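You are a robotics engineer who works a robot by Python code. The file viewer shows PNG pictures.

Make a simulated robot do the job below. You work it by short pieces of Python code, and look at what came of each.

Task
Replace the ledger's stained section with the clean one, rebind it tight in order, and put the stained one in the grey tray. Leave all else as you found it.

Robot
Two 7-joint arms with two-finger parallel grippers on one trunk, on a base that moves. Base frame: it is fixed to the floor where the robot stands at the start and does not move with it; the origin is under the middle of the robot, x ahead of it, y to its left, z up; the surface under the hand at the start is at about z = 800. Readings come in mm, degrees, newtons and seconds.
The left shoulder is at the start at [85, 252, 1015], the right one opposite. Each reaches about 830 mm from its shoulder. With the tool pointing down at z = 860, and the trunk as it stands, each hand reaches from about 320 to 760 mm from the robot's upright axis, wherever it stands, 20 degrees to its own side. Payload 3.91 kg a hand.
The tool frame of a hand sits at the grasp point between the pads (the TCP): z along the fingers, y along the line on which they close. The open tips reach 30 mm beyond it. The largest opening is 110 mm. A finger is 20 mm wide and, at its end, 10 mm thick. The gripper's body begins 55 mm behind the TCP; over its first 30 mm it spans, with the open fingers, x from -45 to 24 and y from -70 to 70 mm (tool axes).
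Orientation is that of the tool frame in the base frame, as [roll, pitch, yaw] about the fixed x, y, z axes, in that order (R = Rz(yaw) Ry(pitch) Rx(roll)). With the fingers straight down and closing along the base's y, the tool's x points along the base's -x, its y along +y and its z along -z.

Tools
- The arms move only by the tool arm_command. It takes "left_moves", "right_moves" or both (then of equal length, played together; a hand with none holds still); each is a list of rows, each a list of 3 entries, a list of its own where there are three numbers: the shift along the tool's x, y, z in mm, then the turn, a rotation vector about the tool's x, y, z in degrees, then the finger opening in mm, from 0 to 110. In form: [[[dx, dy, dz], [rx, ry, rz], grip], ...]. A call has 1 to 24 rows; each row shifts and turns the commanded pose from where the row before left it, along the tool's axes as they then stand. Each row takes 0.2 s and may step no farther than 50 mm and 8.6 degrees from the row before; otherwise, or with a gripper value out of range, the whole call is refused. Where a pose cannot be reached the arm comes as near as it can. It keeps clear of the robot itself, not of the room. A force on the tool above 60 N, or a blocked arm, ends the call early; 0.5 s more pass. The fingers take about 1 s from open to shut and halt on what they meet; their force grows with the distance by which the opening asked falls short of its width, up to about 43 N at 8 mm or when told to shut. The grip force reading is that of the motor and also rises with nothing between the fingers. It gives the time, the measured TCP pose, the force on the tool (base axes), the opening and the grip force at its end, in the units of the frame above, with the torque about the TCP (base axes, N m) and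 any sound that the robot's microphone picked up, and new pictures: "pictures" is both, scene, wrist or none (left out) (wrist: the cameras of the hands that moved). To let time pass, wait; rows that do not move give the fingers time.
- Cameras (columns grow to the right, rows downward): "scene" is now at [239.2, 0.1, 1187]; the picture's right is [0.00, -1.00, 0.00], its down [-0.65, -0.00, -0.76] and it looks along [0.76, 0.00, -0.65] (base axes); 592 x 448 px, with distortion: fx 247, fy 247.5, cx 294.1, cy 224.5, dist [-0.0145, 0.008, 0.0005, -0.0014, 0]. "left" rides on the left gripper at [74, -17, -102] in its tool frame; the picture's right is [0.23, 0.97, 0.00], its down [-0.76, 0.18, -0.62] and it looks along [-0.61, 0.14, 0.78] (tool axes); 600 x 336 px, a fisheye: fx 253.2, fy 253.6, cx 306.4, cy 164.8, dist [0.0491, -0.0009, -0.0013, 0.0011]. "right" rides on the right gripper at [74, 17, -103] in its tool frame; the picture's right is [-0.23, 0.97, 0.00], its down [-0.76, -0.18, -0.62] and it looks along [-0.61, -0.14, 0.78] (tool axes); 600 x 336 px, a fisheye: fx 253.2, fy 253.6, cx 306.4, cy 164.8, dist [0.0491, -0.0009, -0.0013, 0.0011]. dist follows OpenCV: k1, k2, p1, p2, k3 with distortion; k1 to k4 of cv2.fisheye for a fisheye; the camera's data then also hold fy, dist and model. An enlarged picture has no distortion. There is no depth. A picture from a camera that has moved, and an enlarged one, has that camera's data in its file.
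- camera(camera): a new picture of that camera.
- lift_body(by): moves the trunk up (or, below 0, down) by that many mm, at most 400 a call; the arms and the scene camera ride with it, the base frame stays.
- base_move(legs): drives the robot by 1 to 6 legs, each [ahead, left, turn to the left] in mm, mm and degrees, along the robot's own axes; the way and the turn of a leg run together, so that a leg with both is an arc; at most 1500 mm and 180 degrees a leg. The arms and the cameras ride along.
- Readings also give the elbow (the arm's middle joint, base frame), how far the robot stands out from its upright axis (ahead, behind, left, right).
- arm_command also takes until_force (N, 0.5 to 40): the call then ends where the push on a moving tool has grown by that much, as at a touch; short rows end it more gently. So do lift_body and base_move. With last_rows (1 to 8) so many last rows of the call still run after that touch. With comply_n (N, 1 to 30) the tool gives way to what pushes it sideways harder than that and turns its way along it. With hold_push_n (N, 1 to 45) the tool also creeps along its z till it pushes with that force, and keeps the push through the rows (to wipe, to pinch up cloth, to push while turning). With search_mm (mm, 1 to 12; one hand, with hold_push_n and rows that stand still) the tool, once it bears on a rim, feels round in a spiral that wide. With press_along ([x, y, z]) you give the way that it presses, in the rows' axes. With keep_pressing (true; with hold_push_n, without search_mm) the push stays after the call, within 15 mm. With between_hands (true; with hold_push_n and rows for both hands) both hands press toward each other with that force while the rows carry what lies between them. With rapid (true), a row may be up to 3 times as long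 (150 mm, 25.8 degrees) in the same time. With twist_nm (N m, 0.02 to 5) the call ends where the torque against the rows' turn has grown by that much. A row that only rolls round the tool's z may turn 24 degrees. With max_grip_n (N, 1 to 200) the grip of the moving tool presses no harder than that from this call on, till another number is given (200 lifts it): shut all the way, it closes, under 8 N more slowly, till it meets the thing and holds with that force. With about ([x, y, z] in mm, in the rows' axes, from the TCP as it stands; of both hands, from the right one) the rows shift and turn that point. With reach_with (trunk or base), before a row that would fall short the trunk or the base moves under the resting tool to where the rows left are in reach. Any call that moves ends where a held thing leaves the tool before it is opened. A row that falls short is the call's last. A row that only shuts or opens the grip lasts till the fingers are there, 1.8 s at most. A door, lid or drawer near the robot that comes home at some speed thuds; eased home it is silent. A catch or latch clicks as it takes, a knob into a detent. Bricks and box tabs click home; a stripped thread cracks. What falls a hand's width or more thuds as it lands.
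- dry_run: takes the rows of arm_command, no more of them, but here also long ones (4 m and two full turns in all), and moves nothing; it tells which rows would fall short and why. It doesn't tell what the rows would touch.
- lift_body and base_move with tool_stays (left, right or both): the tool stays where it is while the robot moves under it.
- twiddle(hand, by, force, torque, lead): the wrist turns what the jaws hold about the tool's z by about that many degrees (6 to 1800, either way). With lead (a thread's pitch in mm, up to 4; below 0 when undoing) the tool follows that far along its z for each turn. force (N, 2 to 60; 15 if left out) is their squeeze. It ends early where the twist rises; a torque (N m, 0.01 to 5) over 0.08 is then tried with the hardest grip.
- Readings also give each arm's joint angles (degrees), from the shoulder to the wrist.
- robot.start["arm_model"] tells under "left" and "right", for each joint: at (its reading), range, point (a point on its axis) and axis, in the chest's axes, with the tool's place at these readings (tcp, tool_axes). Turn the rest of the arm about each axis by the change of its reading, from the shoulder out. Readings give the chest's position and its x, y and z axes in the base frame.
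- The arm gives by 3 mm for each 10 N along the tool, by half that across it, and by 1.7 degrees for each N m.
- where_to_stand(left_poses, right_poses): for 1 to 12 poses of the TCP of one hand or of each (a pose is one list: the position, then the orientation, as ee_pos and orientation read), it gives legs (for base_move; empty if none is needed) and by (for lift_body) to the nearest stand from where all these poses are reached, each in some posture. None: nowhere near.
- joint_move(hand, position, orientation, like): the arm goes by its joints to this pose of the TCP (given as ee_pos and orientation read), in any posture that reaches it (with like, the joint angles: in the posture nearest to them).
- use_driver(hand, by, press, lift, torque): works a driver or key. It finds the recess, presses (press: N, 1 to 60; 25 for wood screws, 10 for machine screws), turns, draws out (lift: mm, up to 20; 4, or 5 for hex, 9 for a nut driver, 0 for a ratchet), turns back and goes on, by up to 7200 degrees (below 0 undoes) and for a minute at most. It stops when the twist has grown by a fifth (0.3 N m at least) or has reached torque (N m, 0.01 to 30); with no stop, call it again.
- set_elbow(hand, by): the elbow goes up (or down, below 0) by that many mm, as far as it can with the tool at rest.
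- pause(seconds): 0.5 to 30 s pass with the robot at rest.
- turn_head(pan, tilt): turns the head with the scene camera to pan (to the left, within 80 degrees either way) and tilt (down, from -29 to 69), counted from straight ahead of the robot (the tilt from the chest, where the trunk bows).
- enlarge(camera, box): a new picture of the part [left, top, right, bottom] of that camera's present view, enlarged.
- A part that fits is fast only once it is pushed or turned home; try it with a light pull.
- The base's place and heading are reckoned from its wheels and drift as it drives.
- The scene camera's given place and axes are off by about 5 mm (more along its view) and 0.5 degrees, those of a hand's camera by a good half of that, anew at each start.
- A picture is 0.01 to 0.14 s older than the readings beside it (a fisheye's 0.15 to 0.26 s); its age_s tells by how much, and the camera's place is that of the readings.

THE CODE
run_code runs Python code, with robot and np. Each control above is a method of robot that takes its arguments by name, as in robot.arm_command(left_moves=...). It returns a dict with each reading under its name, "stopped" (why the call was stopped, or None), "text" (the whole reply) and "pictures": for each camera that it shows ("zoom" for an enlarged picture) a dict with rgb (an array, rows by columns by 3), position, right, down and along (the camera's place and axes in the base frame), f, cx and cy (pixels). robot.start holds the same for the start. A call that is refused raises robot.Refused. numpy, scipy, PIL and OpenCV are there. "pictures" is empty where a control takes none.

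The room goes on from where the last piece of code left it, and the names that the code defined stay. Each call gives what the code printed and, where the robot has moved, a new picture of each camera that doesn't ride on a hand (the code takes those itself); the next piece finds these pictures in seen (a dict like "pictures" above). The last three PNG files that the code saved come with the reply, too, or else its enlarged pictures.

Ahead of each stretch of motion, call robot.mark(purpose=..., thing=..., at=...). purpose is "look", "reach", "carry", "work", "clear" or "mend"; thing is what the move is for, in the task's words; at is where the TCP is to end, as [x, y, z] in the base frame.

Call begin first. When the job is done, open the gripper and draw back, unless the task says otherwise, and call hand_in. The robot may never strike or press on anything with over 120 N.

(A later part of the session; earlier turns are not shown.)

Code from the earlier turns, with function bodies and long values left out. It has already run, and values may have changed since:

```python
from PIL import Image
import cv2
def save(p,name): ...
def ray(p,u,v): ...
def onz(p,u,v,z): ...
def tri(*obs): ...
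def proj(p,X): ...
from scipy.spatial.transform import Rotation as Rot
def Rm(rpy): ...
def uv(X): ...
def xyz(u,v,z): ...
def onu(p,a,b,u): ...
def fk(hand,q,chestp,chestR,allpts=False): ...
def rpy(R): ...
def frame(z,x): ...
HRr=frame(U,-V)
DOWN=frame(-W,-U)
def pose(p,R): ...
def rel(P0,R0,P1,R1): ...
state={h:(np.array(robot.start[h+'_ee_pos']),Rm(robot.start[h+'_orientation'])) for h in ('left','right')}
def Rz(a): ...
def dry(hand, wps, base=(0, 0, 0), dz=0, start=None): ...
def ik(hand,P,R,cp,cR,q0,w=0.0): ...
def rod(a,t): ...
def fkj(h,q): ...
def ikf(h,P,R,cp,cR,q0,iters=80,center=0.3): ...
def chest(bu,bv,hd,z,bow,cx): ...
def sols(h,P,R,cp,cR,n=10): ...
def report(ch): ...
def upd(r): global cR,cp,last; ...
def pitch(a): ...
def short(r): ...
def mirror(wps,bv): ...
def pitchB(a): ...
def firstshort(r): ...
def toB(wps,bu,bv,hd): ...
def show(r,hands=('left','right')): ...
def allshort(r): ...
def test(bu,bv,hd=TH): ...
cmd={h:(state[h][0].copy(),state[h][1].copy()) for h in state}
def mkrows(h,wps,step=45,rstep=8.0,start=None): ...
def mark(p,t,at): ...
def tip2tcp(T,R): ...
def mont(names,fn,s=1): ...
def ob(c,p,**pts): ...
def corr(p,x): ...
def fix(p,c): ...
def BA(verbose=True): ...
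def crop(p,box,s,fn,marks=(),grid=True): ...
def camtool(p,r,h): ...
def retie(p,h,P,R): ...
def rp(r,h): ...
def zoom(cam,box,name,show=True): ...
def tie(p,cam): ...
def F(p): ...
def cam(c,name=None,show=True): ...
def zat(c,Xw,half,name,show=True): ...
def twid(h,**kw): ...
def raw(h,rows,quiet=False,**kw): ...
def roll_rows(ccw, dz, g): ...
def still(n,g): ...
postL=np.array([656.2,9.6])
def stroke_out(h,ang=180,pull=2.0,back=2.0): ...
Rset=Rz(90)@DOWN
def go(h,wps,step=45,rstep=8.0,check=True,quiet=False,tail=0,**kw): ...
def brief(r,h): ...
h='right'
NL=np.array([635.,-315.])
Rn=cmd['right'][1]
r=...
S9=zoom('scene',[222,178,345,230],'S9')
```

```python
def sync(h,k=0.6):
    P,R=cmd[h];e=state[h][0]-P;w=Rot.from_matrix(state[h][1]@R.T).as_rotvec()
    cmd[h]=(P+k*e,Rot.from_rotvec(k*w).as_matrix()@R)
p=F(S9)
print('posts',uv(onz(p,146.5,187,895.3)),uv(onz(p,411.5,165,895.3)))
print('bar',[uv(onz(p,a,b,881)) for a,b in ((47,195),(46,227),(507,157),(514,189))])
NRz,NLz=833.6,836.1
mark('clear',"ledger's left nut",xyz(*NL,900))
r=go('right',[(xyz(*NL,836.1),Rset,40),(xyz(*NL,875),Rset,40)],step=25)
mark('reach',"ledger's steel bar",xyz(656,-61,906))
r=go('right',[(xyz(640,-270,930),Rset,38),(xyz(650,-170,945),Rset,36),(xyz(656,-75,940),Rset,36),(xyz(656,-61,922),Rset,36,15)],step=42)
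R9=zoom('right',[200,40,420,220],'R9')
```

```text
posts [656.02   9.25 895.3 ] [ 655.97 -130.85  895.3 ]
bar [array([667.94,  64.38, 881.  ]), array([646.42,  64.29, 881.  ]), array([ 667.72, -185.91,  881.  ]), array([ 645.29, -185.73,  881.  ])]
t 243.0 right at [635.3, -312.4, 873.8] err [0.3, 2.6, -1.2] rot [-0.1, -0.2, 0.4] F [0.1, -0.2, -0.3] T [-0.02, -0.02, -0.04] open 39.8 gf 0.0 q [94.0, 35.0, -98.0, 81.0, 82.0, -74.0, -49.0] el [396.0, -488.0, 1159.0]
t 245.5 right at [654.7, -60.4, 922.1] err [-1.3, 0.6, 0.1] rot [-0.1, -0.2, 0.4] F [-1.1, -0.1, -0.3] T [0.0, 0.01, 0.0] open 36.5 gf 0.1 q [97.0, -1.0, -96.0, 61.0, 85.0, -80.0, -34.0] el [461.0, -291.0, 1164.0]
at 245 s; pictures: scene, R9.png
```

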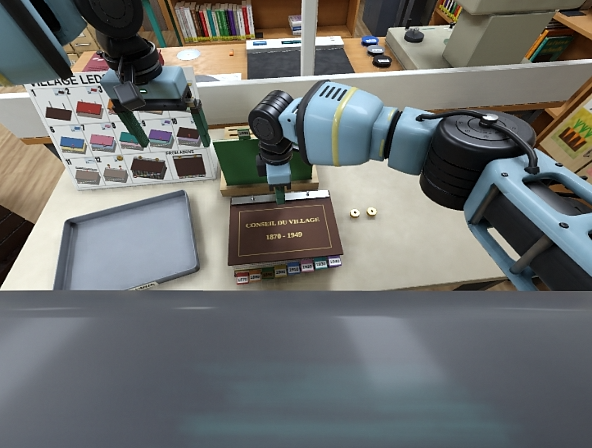

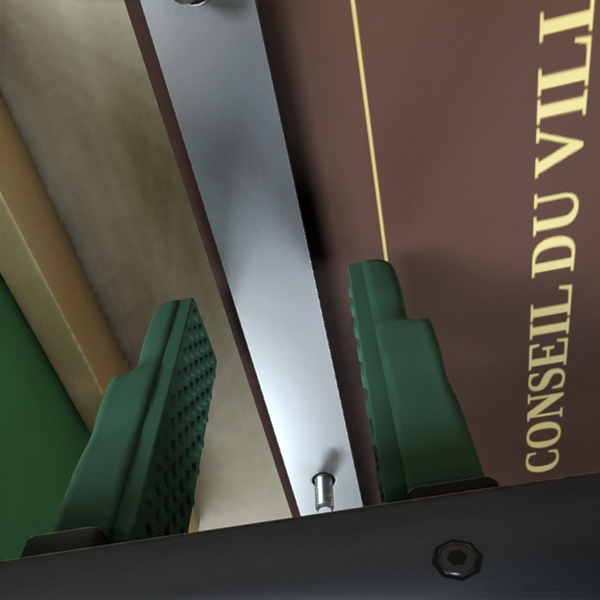

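```python
sync('right',0.8)
r=go('right',[(xyz(656.8,-60.8,909),Rset,32,7),(xyz(656.8,-60.8,900),Rset,32,1.5)],until_force=2.5)
zt=state['right'][0][2];print('touch',zt)
r=go('right',[(xyz(656.8,-60.8,zt+1.0),Rset,32),(xyz(656.8,-60.8,zt+1.0),Rset,0)],max_grip_n=30,tail=2)
barpick=(state['right'][0].copy(),state['right'][1].copy())
R10=zoom('right',[200,0,420,220],'R10');S10=zoom('scene',[222,178,345,230],'S10')
```

```text
t 247.4 right at [656.0, -61.0, 906.4] err [-0.8, -0.2, 0.0] rot [-0.2, -0.1, 0.1] F [0.2, 0.5, 0.7] T [0.02, 0.01, -0.01] open 31.8 gf 0.2 q [96.0, -2.0, -97.0, 59.0, 84.0, -79.0, -35.0] el [461.0, -291.0, 1157.0]
  > stopped in row 6 (right hand): the force on the tool changed by as much as was asked; the commanded pose now lies on the row's line, as far along as the tool got
touch 906.4
t 248.6 right at [656.0, -61.1, 907.1] err [-0.8, -0.3, -0.3] rot [-0.2, -0.1, 0.0] F [0.8, 0.4, -0.1] T [-0.03, -0.05, -0.02] open 21.1 gf 28.3 q [96.0, -1.0, -97.0, 59.0, 84.0, -79.0, -35.0] el [459.0, -292.0, 1159.0]
at 249 s; pictures: scene, R10.png, S10.png
```

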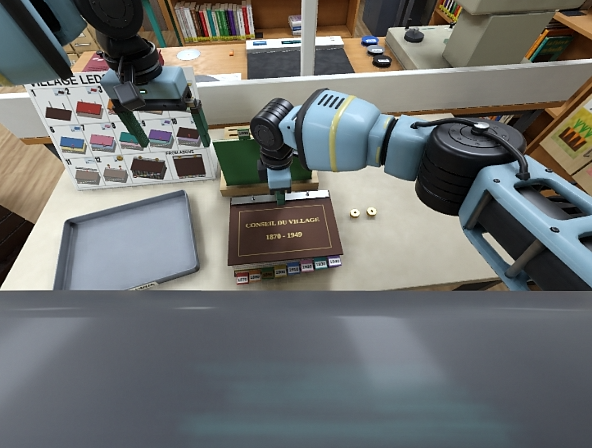

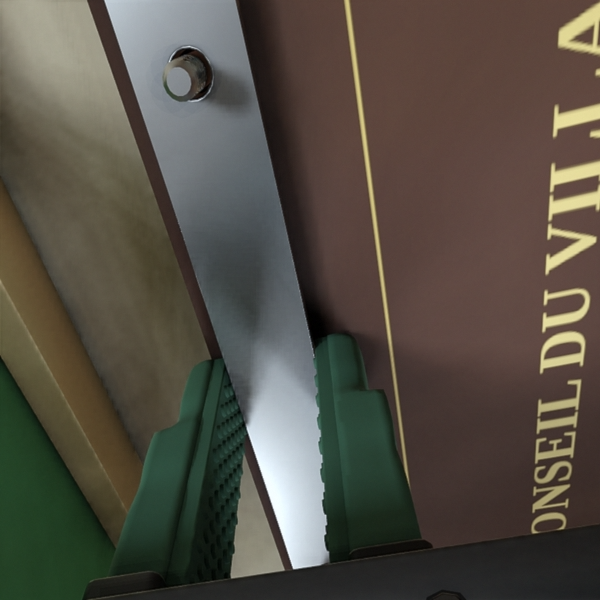

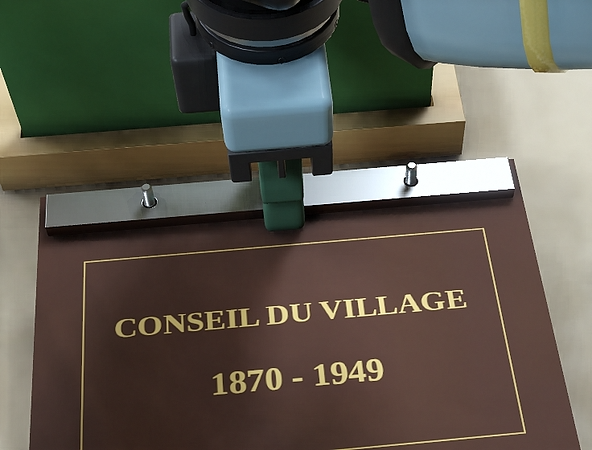

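```python
BARP=np.array([695.,-370.])
mark('carry',"ledger's steel bar",xyz(*BARP,831))
r=go('right',[(xyz(656.8,-60.8,935),Rset,0)],step=6,until_force=8,tail=2)
if not r['stopped']:
    zoom('scene',[222,165,345,230],'S')
    r=go('right',[(xyz(660,-100,945),Rset,0,25),(xyz(690,-340,940),Rset,0),(xyz(*BARP,915),Rset,0),(xyz(*BARP,860),Rset,0),(xyz(*BARP,838),Rset,0,12)],step=42)
    r=go('right',[(xyz(*BARP,826),Rset,0)],step=1.5,until_force=3)
    barset=(state['right'][0].copy(),state['right'][1].copy())
```

```text
t 250.3 right at [656.6, -60.4, 934.7] err [-0.2, 0.4, -0.3] rot [-0.2, -0.1, 0.0] F [0.4, -0.2, -1.6] T [-0.0, -0.02, 0.0] open 21.1 gf 28.9 q [98.0, -1.0, -95.0, 61.0, 85.0, -82.0, -34.0] el [462.0, -297.0, 1173.0]
t 253.4 right at [695.2, -370.5, 836.8] err [0.2, -0.5, -1.2] rot [-0.2, -0.1, 0.1] F [-0.5, -0.4, -2.3] T [0.03, 0.01, 0.01] open 21.1 gf 28.7 q [89.0, 27.0, -94.0, 53.0, 84.0, -71.0, -68.0] el [411.0, -449.0, 1129.0]
t 255.2 right at [694.5, -370.8, 829.2] err [-0.5, -0.8, 0.0] rot [-0.2, -0.1, 0.1] F [-0.3, -0.0, 0.6] T [0.02, 0.01, 0.01] open 21.1 gf 29.0 q [88.0, 26.0, -94.0, 52.0, 84.0, -71.0, -69.0] el [410.0, -445.0, 1128.0]
  > stopped in row 7 (right hand): the force on the tool changed by as much as was asked; the commanded pose now lies on the row's line, as far along as the tool got
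at 255 s; pictures: scene, S.png
```

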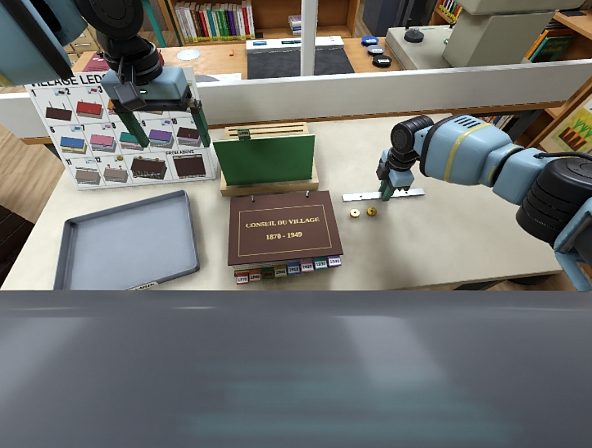

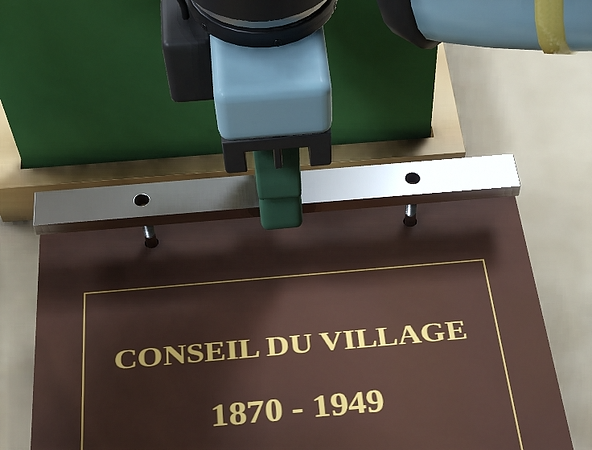

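```python
mark('clear',"ledger's steel bar",xyz(*BARP,880))
r=go('right',[(cmd['right'][0],Rset,34),(xyz(*BARP,870),Rset,34)],step=22)
mark('reach',"ledger's front cover",xyz(459,-61,875))
H=HRr
r=go('right',[(xyz(660,-335,905),pitch(62)@H,28),(xyz(600,-295,915),pitch(35)@H,22),(xyz(490,-255,903),pitch(8)@H,18),(xyz(440,-215,898),H,16),(xyz(438,-90,896),H,16),(xyz(440,-61,876),H,16,20)],step=42,check=True)
cam('right');S11=zoom('scene',[222,178,350,290],'S11')
```

```text
t 256.5 right at [693.7, -369.0, 872.6] err [-1.3, 1.0, 2.6] rot [-0.3, -0.2, 0.0] F [0.8, -0.1, -0.5] T [-0.01, 0.05, 0.01] open 34.5 gf 0.1 q [92.0, 29.0, -93.0, 58.0, 84.0, -75.0, -66.0] el [412.0, -463.0, 1141.0]
t 260.7 right at [441.0, -60.2, 878.1] err [1.0, 0.8, 2.1] rot [0.2, -0.1, -0.2] F [-0.7, 1.0, 0.4] T [0.03, 0.0, 0.02] open 15.8 gf 0.0 q [45.0, 14.0, -105.0, 106.0, -65.0, -98.0, 5.0] el [283.0, -364.0, 929.0]
at 261 s; pictures: scene, right.png, S11.png
```

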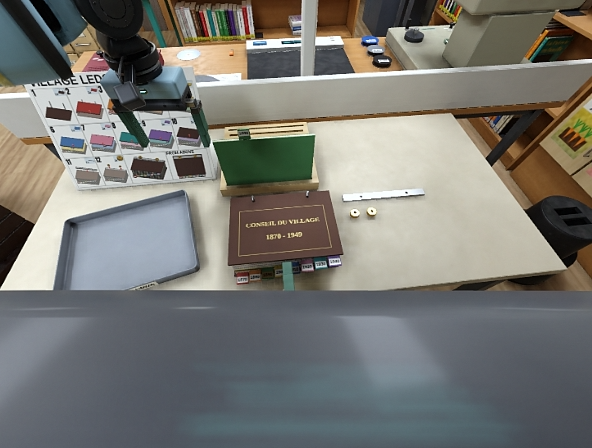

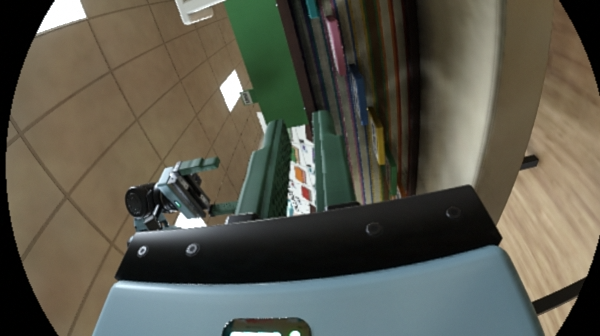

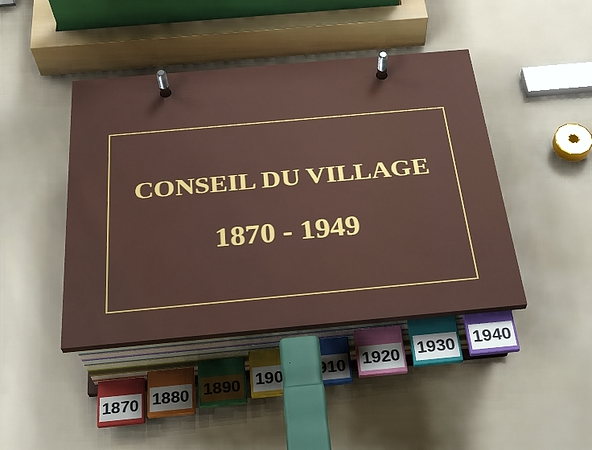

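```python
sync('right',0.9)
R11=zoom('right',[255,20,405,170],'R11',False)
p=F(R11);im=R11['rgb'].copy();P,R=state['right']
def dot(im,p,Xw,c=(255,0,255)):
    q=proj(p,Xw);cv2.drawMarker(im,(int(round(q[0])),int(round(q[1]))),c,cv2.MARKER_CROSS,8,1)
for v in (-100,-80,-61,-40):
    dot(im,p,xyz(485.5,v,875.3));dot(im,p,xyz(485.5,v,869.3))
for x in (-10,10):
    for y in (-9,9): dot(im,p,P+R@np.array([x,y,30]),(255,255,0))
for v0,z in ((-45.5,833.3),(-76.5,841.3),(-107.5,849.3)):
    for dv in (-14,14):
        for dz in (-2,2): dot(im,p,xyz(463,v0+dv,z+dz),(0,255,255))
Image.fromarray(cv2.resize(im,None,fx=1.6,fy=1.6,interpolation=cv2.INTER_CUBIC)).save('m.png')
p=F(S11)
print('cover',[uv(onz(p,a,b,875.3)) for a,b in ((61,348),(526,304),(468.5,50),(72,81))])
print('posts',uv(onz(p,161.5,73.3,895.3)),uv(onz(p,383.3,54.5,895.3)))
print('tabs',uv(onz(p,97.5,424,811)),uv(onz(p,145,420,811)),uv(onz(p,471,354,867)),uv(onz(p,519,350,867)))
```

```text
cover [array([484.94,  69.42, 875.3 ]), array([ 484.04, -189.98,  875.3 ]), array([ 669.77, -191.  ,  875.3 ]), array([671.51,  69.25, 875.3 ])]
posts [655.35   8.81 895.3 ] [ 655.6 -131.3  895.3]
tabs [462.91  61.8  811.  ] [462.39  33.78 811.  ] [ 460.96 -155.38  867.  ] [ 460.48 -182.39  867.  ]
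at 261 s; pictures: m.png
```

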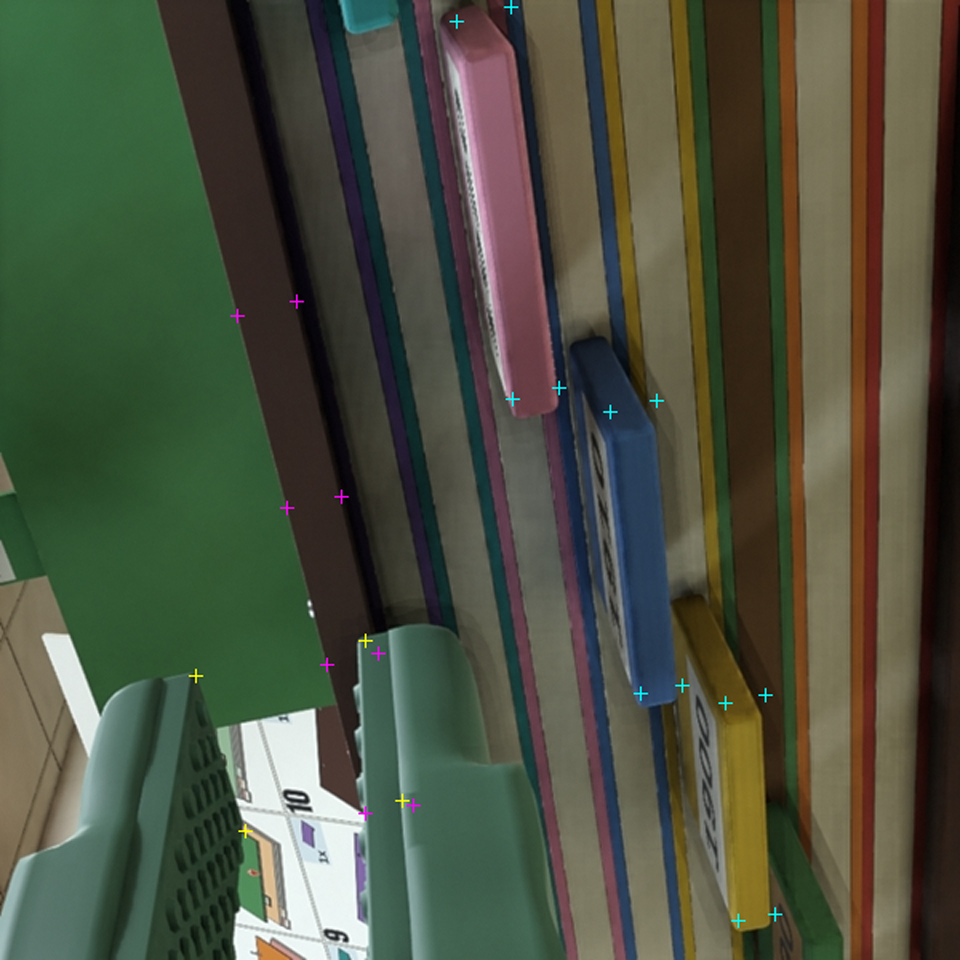

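```python
mark('reach',"ledger's front cover",xyz(481,-61,889))
r=go('right',[(xyz(448,-61,874.5),H,16,8),(xyz(458.7,-61,874.5),H,16,4)],until_force=2.5)
zoom('right',[255,60,375,180],'R')
```

```text
t 262.0 right at [456.7, -60.5, 874.8] err [-2.0, 0.5, 0.3] rot [-0.4, 0.1, -0.2] F [0.4, 0.9, -0.2] T [0.0, 0.0, 0.0] open 15.8 gf 0.0 q [46.0, 14.0, -103.0, 105.0, -63.0, -96.0, 5.0] el [285.0, -362.0, 931.0]
at 262 s; pictures: scene, R.png
```

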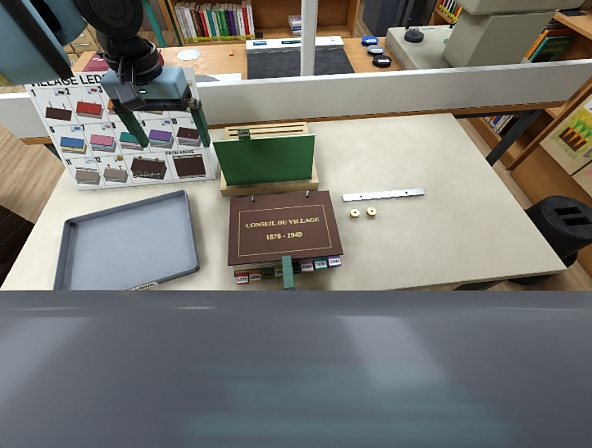

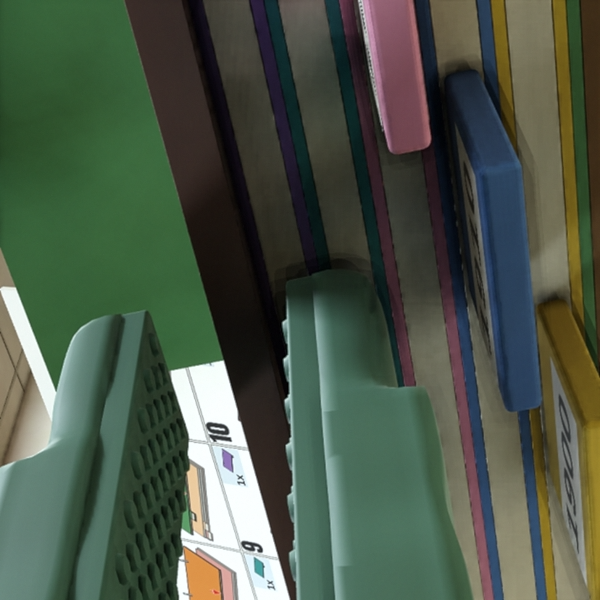

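```python
r=go('right',[(xyz(460.7,-61,874.5),H,16,1)],until_force=2.0)
u0=min(uv(cmd['right'][0])[0],460.7)
r=go('right',[(xyz(u0,-61,890),H,16,4)],until_force=6,tail=2)
zoom('right',[255,60,375,180],'R')
```

```text
t 262.7 right at [458.0, -61.2, 872.5] err [-2.7, -0.2, -2.0] rot [-0.4, 0.1, -0.2] F [1.4, -0.4, -0.2] T [0.02, -0.01, 0.0] open 15.8 gf 0.2 q [46.0, 14.0, -103.0, 104.0, -63.0, -95.0, 6.0] el [285.0, -363.0, 933.0]
t 264.2 right at [459.7, -60.9, 890.3] err [-1.0, 0.1, 0.3] rot [-0.3, 0.2, -0.2] F [0.6, -0.5, -1.4] T [0.02, 0.05, 0.03] open 15.7 gf 1.0 q [47.0, 14.0, -103.0, 107.0, -62.0, -96.0, 3.0] el [292.0, -363.0, 938.0]
at 264 s; pictures: scene, R.png
```

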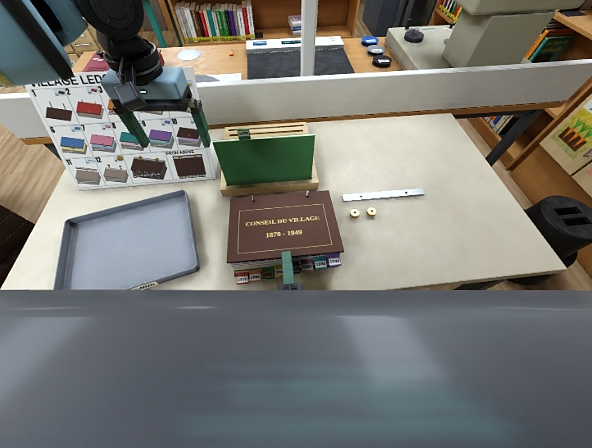

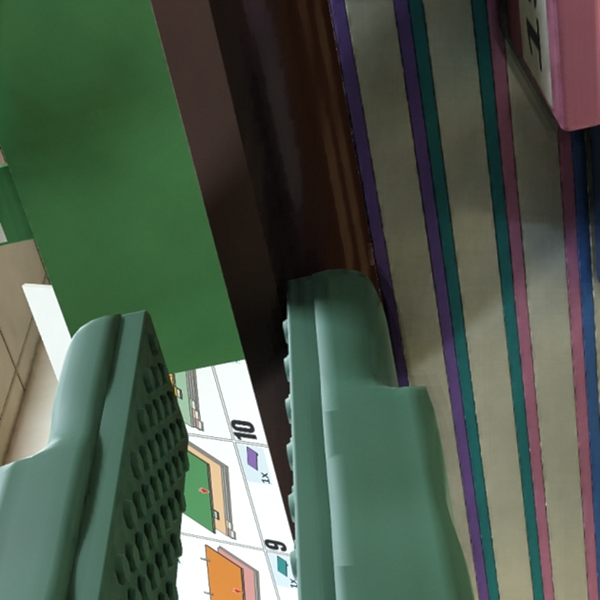

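```python
r=go('right',[(xyz(482,-61,890.7),H,16,4)],until_force=5)
if not r['stopped']:
    r=go('right',[(xyz(482,-61,888),H,0)],max_grip_n=200,tail=3)
    zoom('right',[255,60,375,180],'R');S12=zoom('scene',[222,170,350,290],'S12');zoom('left',[40,0,290,110],'L')
```

```text
t 265.8 right at [481.6, -62.7, 889.7] err [-0.4, -1.7, -1.0] rot [-0.2, 0.2, -0.2] F [-1.4, -0.1, -1.3] T [-0.01, 0.02, 0.03] open 15.7 gf 0.3 q [49.0, 14.0, -101.0, 106.0, -60.0, -94.0, 4.0] el [300.0, -366.0, 941.0]
t 266.7 right at [481.7, -61.0, 886.9] err [-0.3, -0.0, -1.1] rot [-0.3, 0.6, -0.1] F [-0.0, -0.5, 1.4] T [-0.02, 0.2, -0.01] open 5.3 gf 42.1 q [48.0, 14.0, -101.0, 105.0, -60.0, -94.0, 4.0] el [296.0, -363.0, 940.0]
at 267 s; pictures: scene, R.png, S12.png, L.png
```

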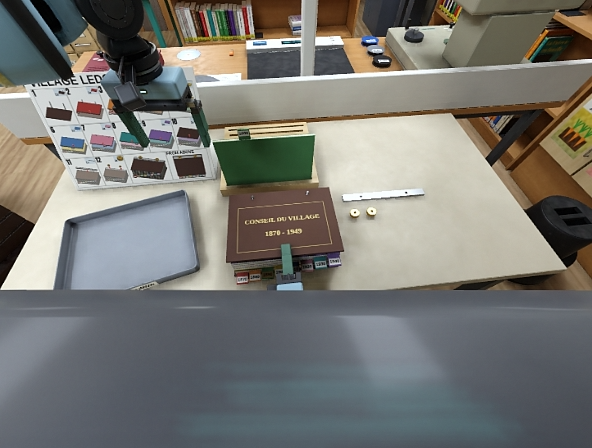

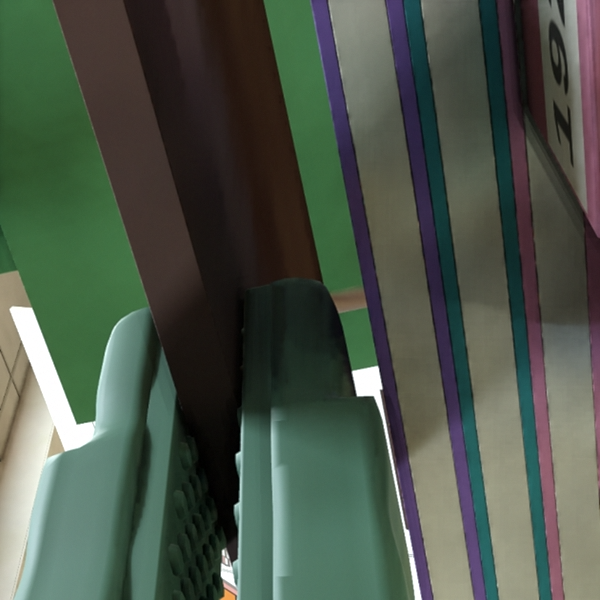

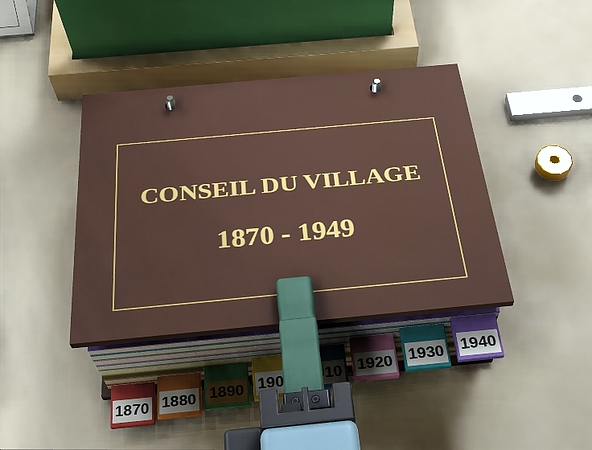

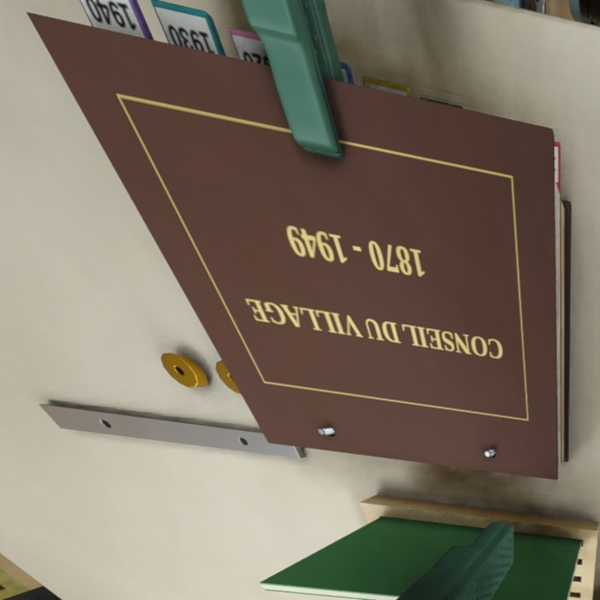

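```python
covpick=(state['right'][0].copy(),state['right'][1].copy())
PV=-390.
mark('carry',"ledger's front cover",xyz(378,PV,803))
r=go('right',[(xyz(482,-61,913),H,0)],step=5,until_force=6,tail=3)
S13=zoom('scene',[222,160,350,285],'S13');L13=zoom('left',[40,0,290,110],'L13')
```

```text
t 268.5 right at [481.2, -61.4, 913.3] err [-0.8, -0.4, 0.3] rot [-0.4, 0.1, 0.3] F [-0.1, -1.1, -2.4] T [0.01, 0.26, 0.01] open 5.3 gf 42.8 q [50.0, 15.0, -101.0, 110.0, -59.0, -95.0, 1.0] el [304.0, -372.0, 946.0]
at 269 s; pictures: scene, S13.png, L13.png
```

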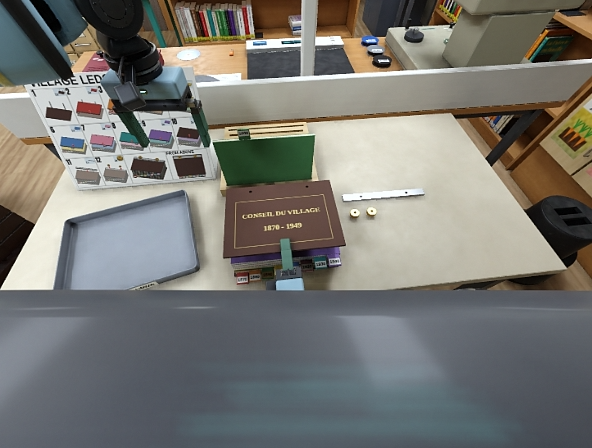

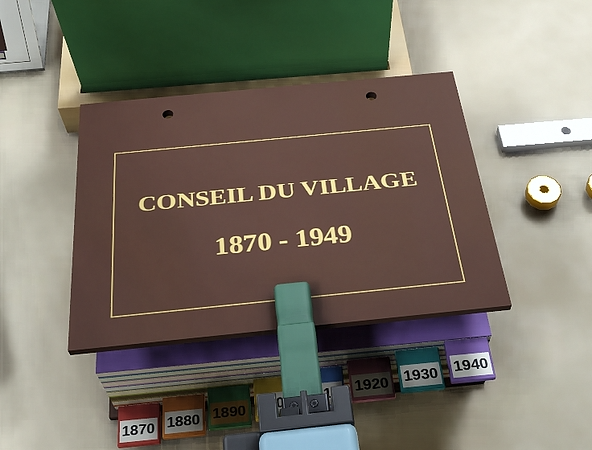

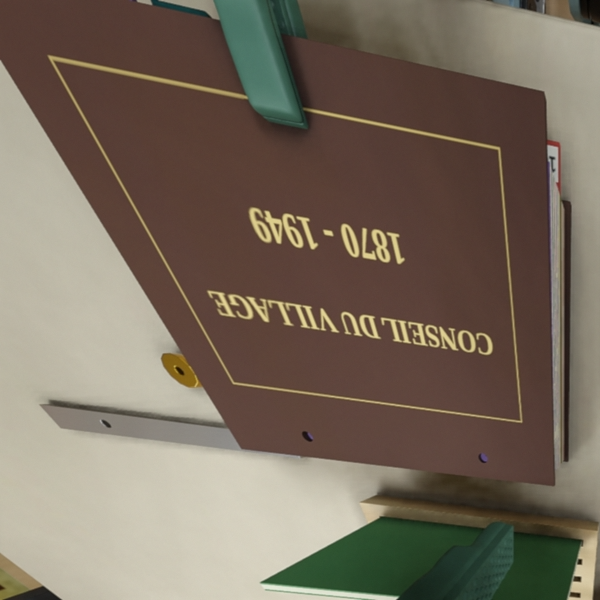

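```python
s,l=F(S13),F(L13)
for k,a,b in (('holeL',(167.5,114),(483,458)),('holeR',(371,95.7),(307,436.5)),('gFL',(111.5,316.5),(499.5,148)),('gFR',(464.5,280.5),(49,57)),('gBL',(114.5,153.5),(521,421)),('gBR',(430.5,124.5),(233,382))):
    Xp,e=tri((s,*a),(l,*b));print(k,uv(Xp),e)
r=go('right',[(xyz(478,-90,915),H,0,15),(xyz(440,-270,912),H,0),(xyz(395,-360,880),H,0),(xyz(379,PV,840),H,0,30),(xyz(378,PV,815),H,0,12)],step=35)
cam('right');zoom('right',[255,40,405,190],'R')
```

```text
holeL [655.42  12.08 913.03] [0.7, 0.7]
holeR [ 656.15 -128.16  913.86] [0.5, 0.5]
gFL [503.1   46.59 915.34] [0.9, 0.9]
gFR [ 504.12 -164.14  916.85] [0.6, 0.6]
gBL [624.69  47.13 914.05] [0.5, 0.5]
gBR [ 625.86 -164.32  914.23] [1.0, 1.0]
t 272.4 right at [377.2, -389.9, 815.5] err [-0.8, 0.1, 0.5] rot [-0.3, 0.0, -0.2] F [0.8, -0.7, -3.2] T [0.02, 0.23, 0.0] open 5.3 gf 42.7 q [45.0, 62.0, -115.0, 109.0, -82.0, -89.0, 46.0] el [175.0, -583.0, 1060.0]
at 272 s; pictures: scene, right.png, R.png
```

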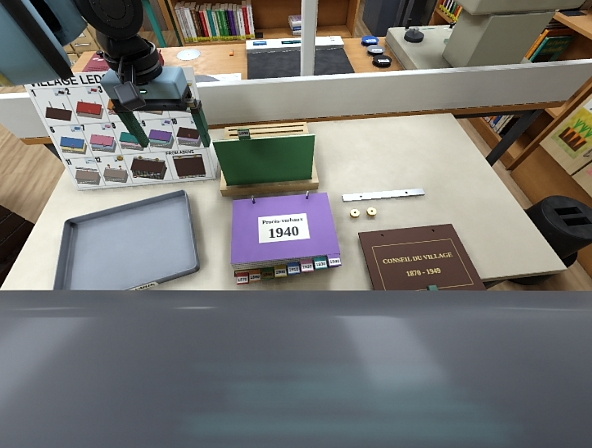

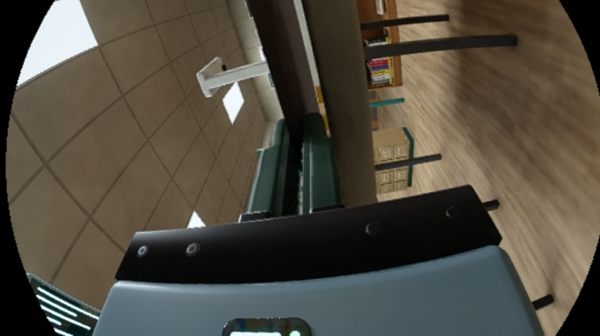

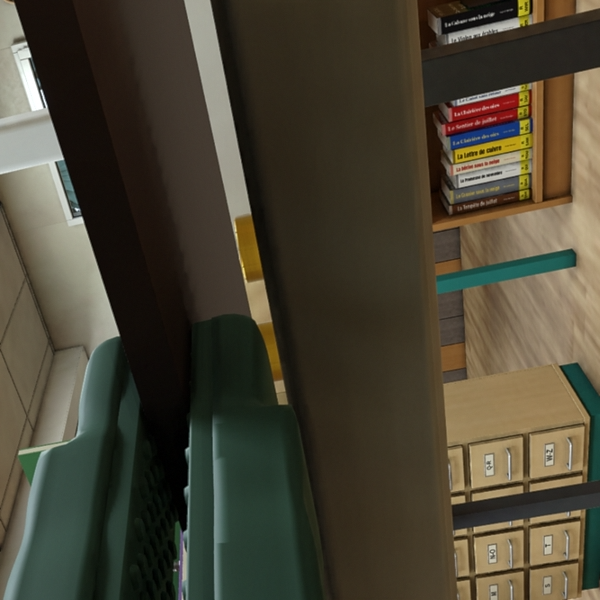

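```python
r=go('right',[(xyz(378,PV,799.5),H,0)],step=1.5,until_force=4.5,tail=2)
zoom('right',[255,40,405,190],'R')
```

```text
t 275.3 right at [377.7, -390.2, 803.3] err [-0.3, -0.2, 0.0] rot [0.1, -0.2, -0.1] F [-0.1, -0.3, 1.5] T [-0.02, 0.11, -0.01] open 5.3 gf 42.6 q [44.0, 60.0, -114.0, 106.0, -82.0, -89.0, 47.0] el [176.0, -576.0, 1051.0]
  > stopped in row 12 (right hand): the force on the tool changed by as much as was asked; the commanded pose now lies on the row's line, as far along as the tool got
at 275 s; pictures: scene, R.png
```

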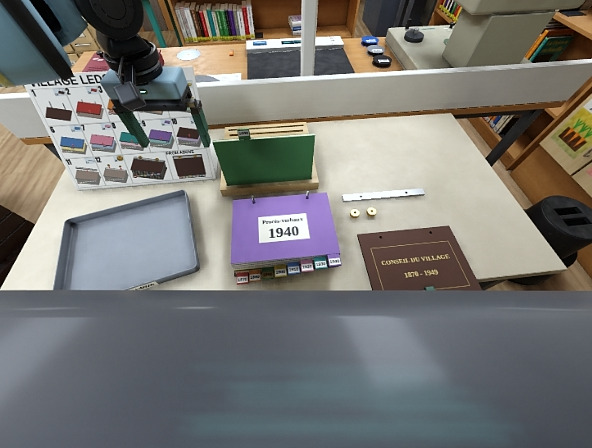

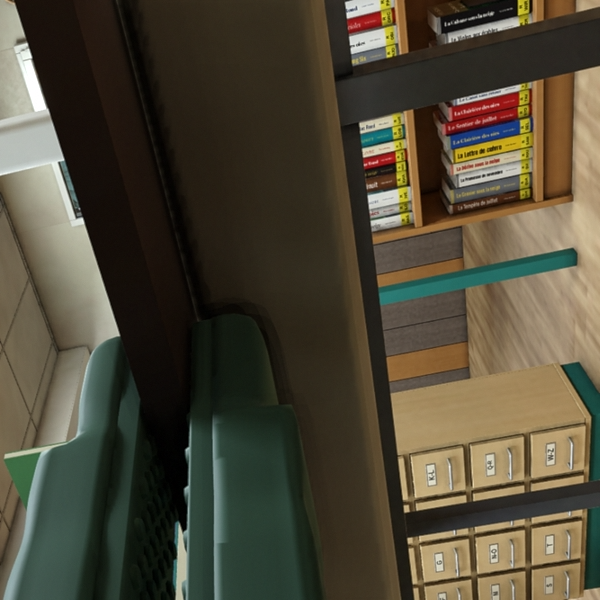

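```python
covset=(state['right'][0].copy(),state['right'][1].copy())
S14=zoom('scene',[222,178,350,290],'S14');S14c=zoom('scene',[350,215,490,292],'S14c',False)
mark('clear',"ledger's front cover",xyz(343,PV,803))
r=go('right',[(cmd['right'][0],H,16),(xyz(343,PV,803.3),H,16)],step=20)
mark('reach',"1940 section's tab",xyz(455,-169,865.3))
r=go('right',[(xyz(345,-370,830),H,16,25),(xyz(400,-220,862),H,16),(xyz(424,-169,865.3),H,16,20)],step=42)
R14=zoom('right',[245,30,385,170],'R14')
```

```text
t 276.6 right at [343.4, -389.9, 802.2] err [0.4, 0.1, -1.1] rot [0.0, -0.2, 0.0] F [0.1, -0.2, 0.2] T [0.01, -0.0, -0.01] open 16.3 gf 0.1 q [40.0, 61.0, -115.0, 107.0, -85.0, -93.0, 47.0] el [165.0, -577.0, 1047.0]
t 278.9 right at [423.8, -169.5, 864.9] err [-0.2, -0.5, -0.4] rot [-0.1, -0.1, 0.0] F [-1.1, 1.6, 0.0] T [-0.01, 0.0, 0.01] open 16.3 gf 0.1 q [44.0, 33.0, -106.0, 116.0, -71.0, -94.0, 12.0] el [245.0, -461.0, 957.0]
at 279 s; pictures: scene, S14.png, R14.png
```

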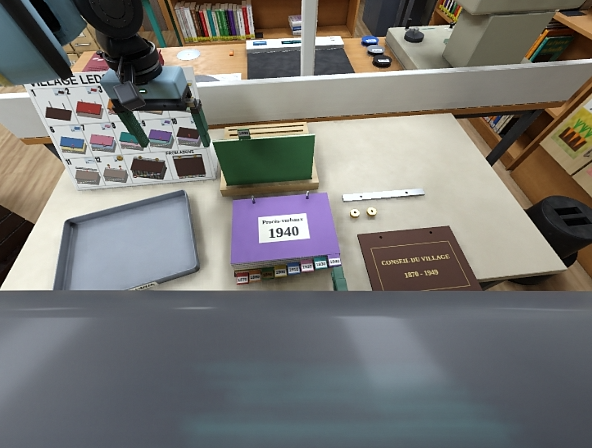

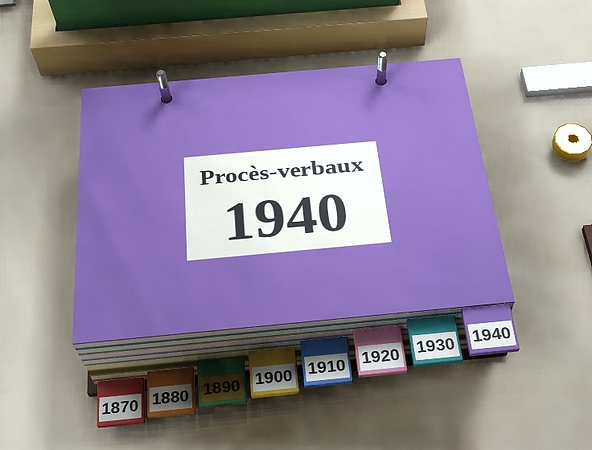

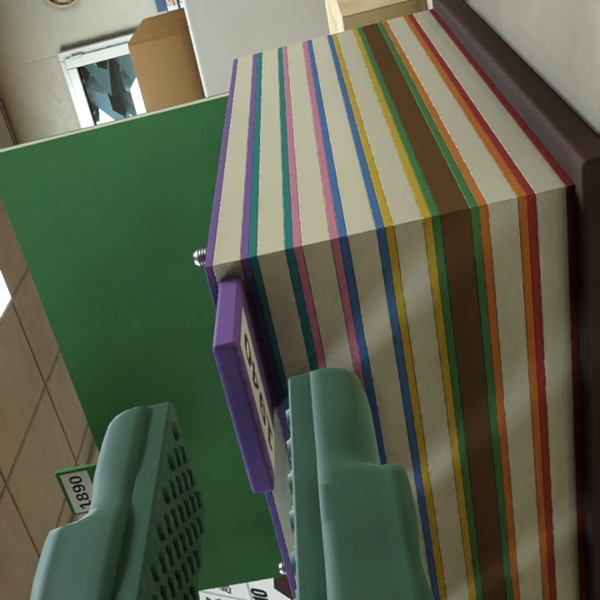

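```python
p=F(S14)
print('section',[uv(onz(p,a,b,869.3)) for a,b in ((73,344),(513,302),(460.5,58.5),(82,88.5))])
print('holes',uv(onz(p,166.5,98.5,869.3)),uv(onz(p,381,80,869.3)))
r=go('right',[(xyz(445,-169,865.5),H,14,10),(xyz(456,-169,865.5),H,14,4)],until_force=3)
r=go('right',[(cmd['right'][0],H,0)],max_grip_n=200,tail=2)
PICK={'1940':(state['right'][0].copy(),state['right'][1].copy())}
zoom('right',[245,60,365,180],'R')
mark('carry',"1940 section",xyz(348,PV-108,809.3))
r=go('right',[(xyz(456,-169,880),H,0)],step=4,until_force=6,tail=3)
S15=zoom('scene',[222,165,350,290],'S15');L15=zoom('left',[40,0,290,110],'L15')
```

```text
section [array([489.35,  64.33, 869.3 ]), array([ 488.75, -184.47,  869.3 ]), array([ 668.01, -186.  ,  869.3 ]), array([669.47,  64.02, 869.3 ])]
holes [655.41   9.31 869.3 ] [ 655.67 -130.97  869.3 ]
t 280.7 right at [456.1, -170.7, 865.9] err [0.1, -1.7, 0.4] rot [-0.1, -0.1, -0.1] F [-0.2, 0.7, -1.3] T [-0.02, -0.02, 0.03] open 14.1 gf 0.1 q [46.0, 33.0, -103.0, 114.0, -67.0, -90.0, 13.0] el [252.0, -464.0, 961.0]
t 281.7 right at [456.1, -168.8, 865.5] err [0.1, 0.2, 0.0] rot [-0.0, -0.1, -0.1] F [-0.2, 0.0, 1.8] T [0.07, 0.03, -0.07] open 3.3 gf 43.1 q [46.0, 32.0, -103.0, 114.0, -67.0, -90.0, 13.0] el [258.0, -462.0, 960.0]
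t 283.3 right at [456.9, -168.9, 879.9] err [0.9, 0.1, -0.1] rot [-0.2, 0.0, -0.1] F [0.7, -0.2, -2.7] T [-0.28, 0.31, -0.04] open 3.3 gf 42.9 q [47.0, 33.0, -103.0, 117.0, -66.0, -91.0, 11.0] el [261.0, -465.0, 963.0]
at 283 s; pictures: scene, R.png, S15.png, L15.png
```

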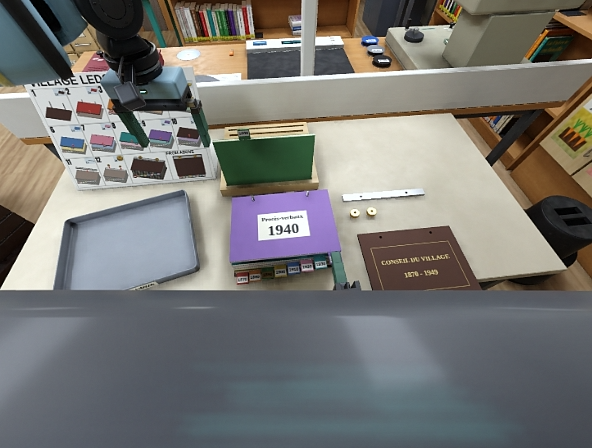

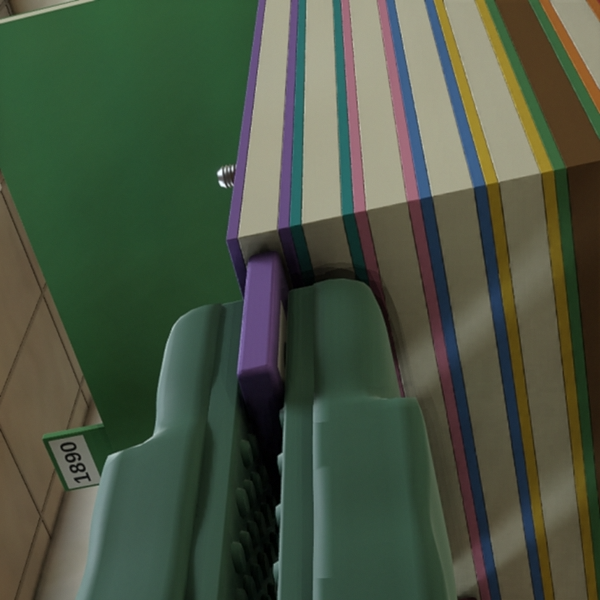

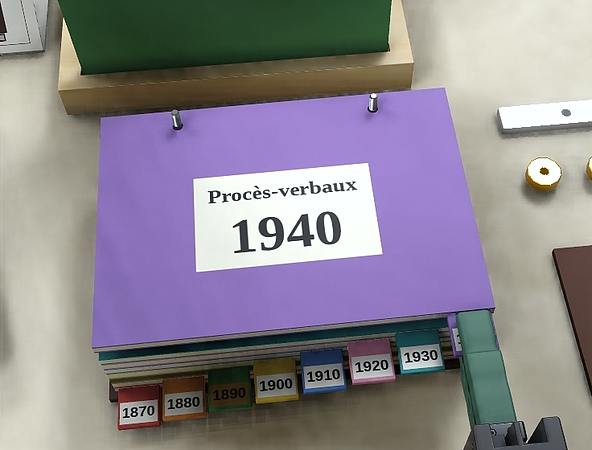

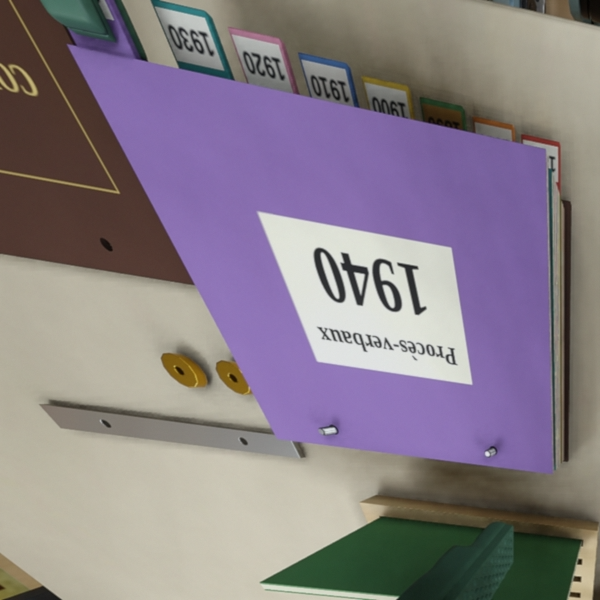

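```python
s,l=F(S15),F(L15)
for k,a,b in (('FL',(92.5,347.5),(545.5,149)),('FR',(494.5,308),(68,45)),('BL',(101,118),(552,471)),('BR',(444,88),(276,439)),('lblFL',(196,271),(452,247)),('lblFR',(381.5,253.5),(258,212)),('postL',(174.5,112),(488,453.5)),('postR',(374,96.5),(323,431))):
    Xp,e=tri((s,*a),(l,*b));print(k,uv(Xp),e)
```

```text
FL [488.68  64.77 881.54] [0.9, 0.9]
FR [ 488.06 -184.5   883.97] [0.3, 0.3]
BL [665.68  64.43 882.6 ] [1.2, 1.2]
BR [ 667.87 -184.98  882.66] [0.0, 0.0]
lblFL [534.23   0.4  882.61] [1.1, 1.1]
lblFR [ 534.17 -119.83  883.49] [0.6, 0.6]
postL [655.02  10.09 895.63] [0.9, 0.9]
postR [ 654.82 -130.57  894.13] [1.1, 1.1]
at 283 s; pictures: none, as the robot has not moved
```

```python
TABV={'1940':-169.0,'1930':-138.0,'1920':-107.0,'1910':-76.0,'1900':-45.0,'1890':-14.0}
TABZ={'1940':865.5,'1930':857.5,'1920':849.5,'1910':841.5,'1900':833.5,'1890':825.5}
PILEZ={'1940':809.8,'1930':817.8,'1920':825.8,'1910':833.8,'1900':841.8}
SET={};PU=347.5
def to_pile(k):
    v0=TABV[k];v1=v0-329.5;z1=PILEZ[k]
    r=go('right',[(xyz(456,v0,908),H,0)],step=5,until_force=6)
    if r['stopped']: return r
    r=go('right',[(xyz(453,v0-25,911),H,0,15),(xyz(410,v0-230,910),H,0),(xyz(365,v0-305,885),H,0),(xyz(PU+1,v1,z1+35),H,0,30),(xyz(PU,v1,z1+9),H,0,10)],step=35)
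    r=go('right',[(xyz(PU,v1,z1-4),H,0)],step=1.5,until_force=4.5)
    SET[k]=(state['right'][0].copy(),state['right'][1].copy());return r
r=to_pile('1940')
zoom('right',[245,50,385,190],'R')
```

```text
t 284.9 right at [456.5, -169.1, 908.6] err [0.5, -0.1, 0.6] rot [-0.2, 0.0, -0.1] F [-0.1, 0.1, -2.6] T [-0.32, 0.31, 0.01] open 3.3 gf 43.2 q [48.0, 34.0, -102.0, 122.0, -65.0, -92.0, 6.0] el [264.0, -468.0, 970.0]
t 288.6 right at [347.6, -498.0, 817.6] err [0.1, 0.5, -1.2] rot [-0.2, -0.1, -0.2] F [0.5, -0.1, -2.3] T [-0.26, 0.37, -0.01] open 3.6 gf 43.1 q [43.0, 73.0, -114.0, 101.0, -88.0, -88.0, 64.0] el [142.0, -606.0, 1105.0]
t 290.8 right at [347.9, -498.9, 809.8] err [0.4, -0.4, 0.0] rot [0.1, -0.4, -0.2] F [-0.2, -0.5, 0.5] T [-0.06, 0.16, -0.03] open 3.4 gf 42.9 q [42.0, 72.0, -114.0, 99.0, -88.0, -88.0, 64.0] el [146.0, -605.0, 1101.0]
  > stopped in row 9 (right hand): the force on the tool changed by as much as was asked; the commanded pose now lies on the row's line, as far along as the tool got
at 291 s; pictures: scene, R.png
```

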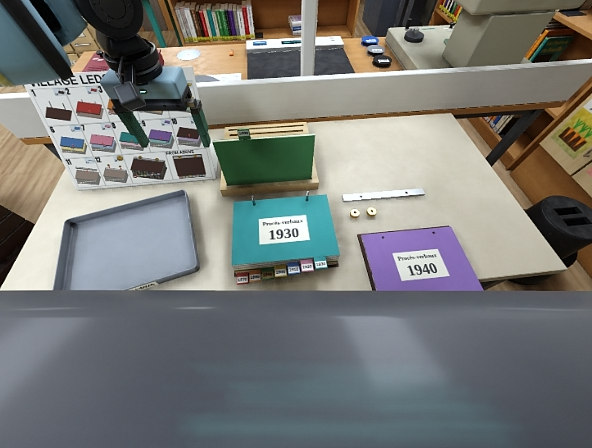

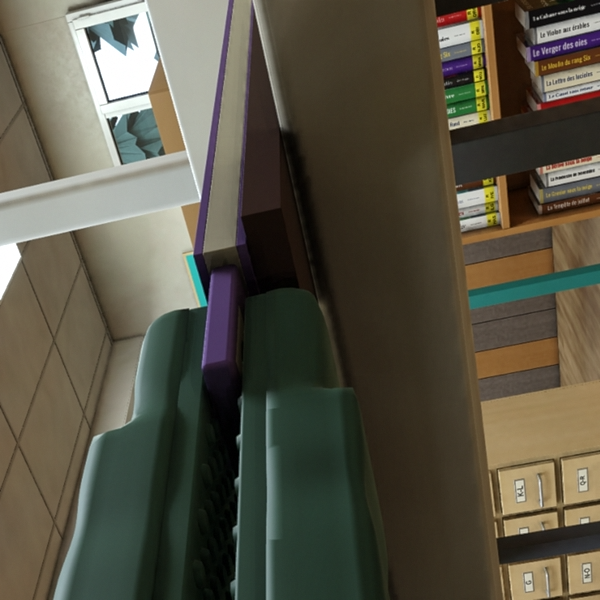

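```python
def leave_pile_to(kprev,k):
    P=uv(cmd['right'][0]);top=PILEZ[kprev]+4
    mark('clear',f"{kprev} section",xyz(313,P[1],P[2]))
    r=go('right',[(cmd['right'][0],H,14),(xyz(314,P[1],P[2]),H,14)],step=20,quiet=True)
    mark('reach',f"{k} section's tab",xyz(456,TABV[k],TABZ[k]))
    zm=max(TABZ[k],top+32)
    r=go('right',[(xyz(318,P[1]+25,P[2]+28),H,14,25),(xyz(350,P[1]+110,zm),H,14),(xyz(405,min(-215,TABV[k]-60),zm),H,14),(xyz(420,TABV[k]-25,TABZ[k]+3),H,14),(xyz(424,TABV[k],TABZ[k]),H,14,15)],step=42)
    sync('right',0.5)
    return r
def overlay_tab(h,k,name,u_tip=461.0,v=None,z=None):
    box=[245,30,385,170] if h=='right' else [228,30,368,170]
    p0=zoom(h,box,name,False);p=F(p0);im=p0['rgb'].copy()
    for dv in (-14,14):
        for dz in (-2,2): dot(im,p,xyz(u_tip,(TABV[k] if v is None else v)+dv,(TABZ[k] if z is None else z)+dz),(0,255,255))
    Image.fromarray(im).save(name+'.png')
leave_pile_to('1940','1930');overlay_tab('right','1930','R')
S16=zoom('scene',[222,178,350,290],'S16')
```

```text
t 295.3 right at [423.8, -137.2, 857.7] err [-0.2, 0.8, 0.2] rot [0.1, -0.5, -0.4] F [0.1, 0.4, 0.1] T [0.0, 0.01, 0.0] open 14.2 gf 0.0 q [41.0, 28.0, -103.0, 112.0, -72.0, -93.0, 10.0] el [240.0, -436.0, 938.0]
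at 295 s; pictures: scene, R.png, S16.png
```

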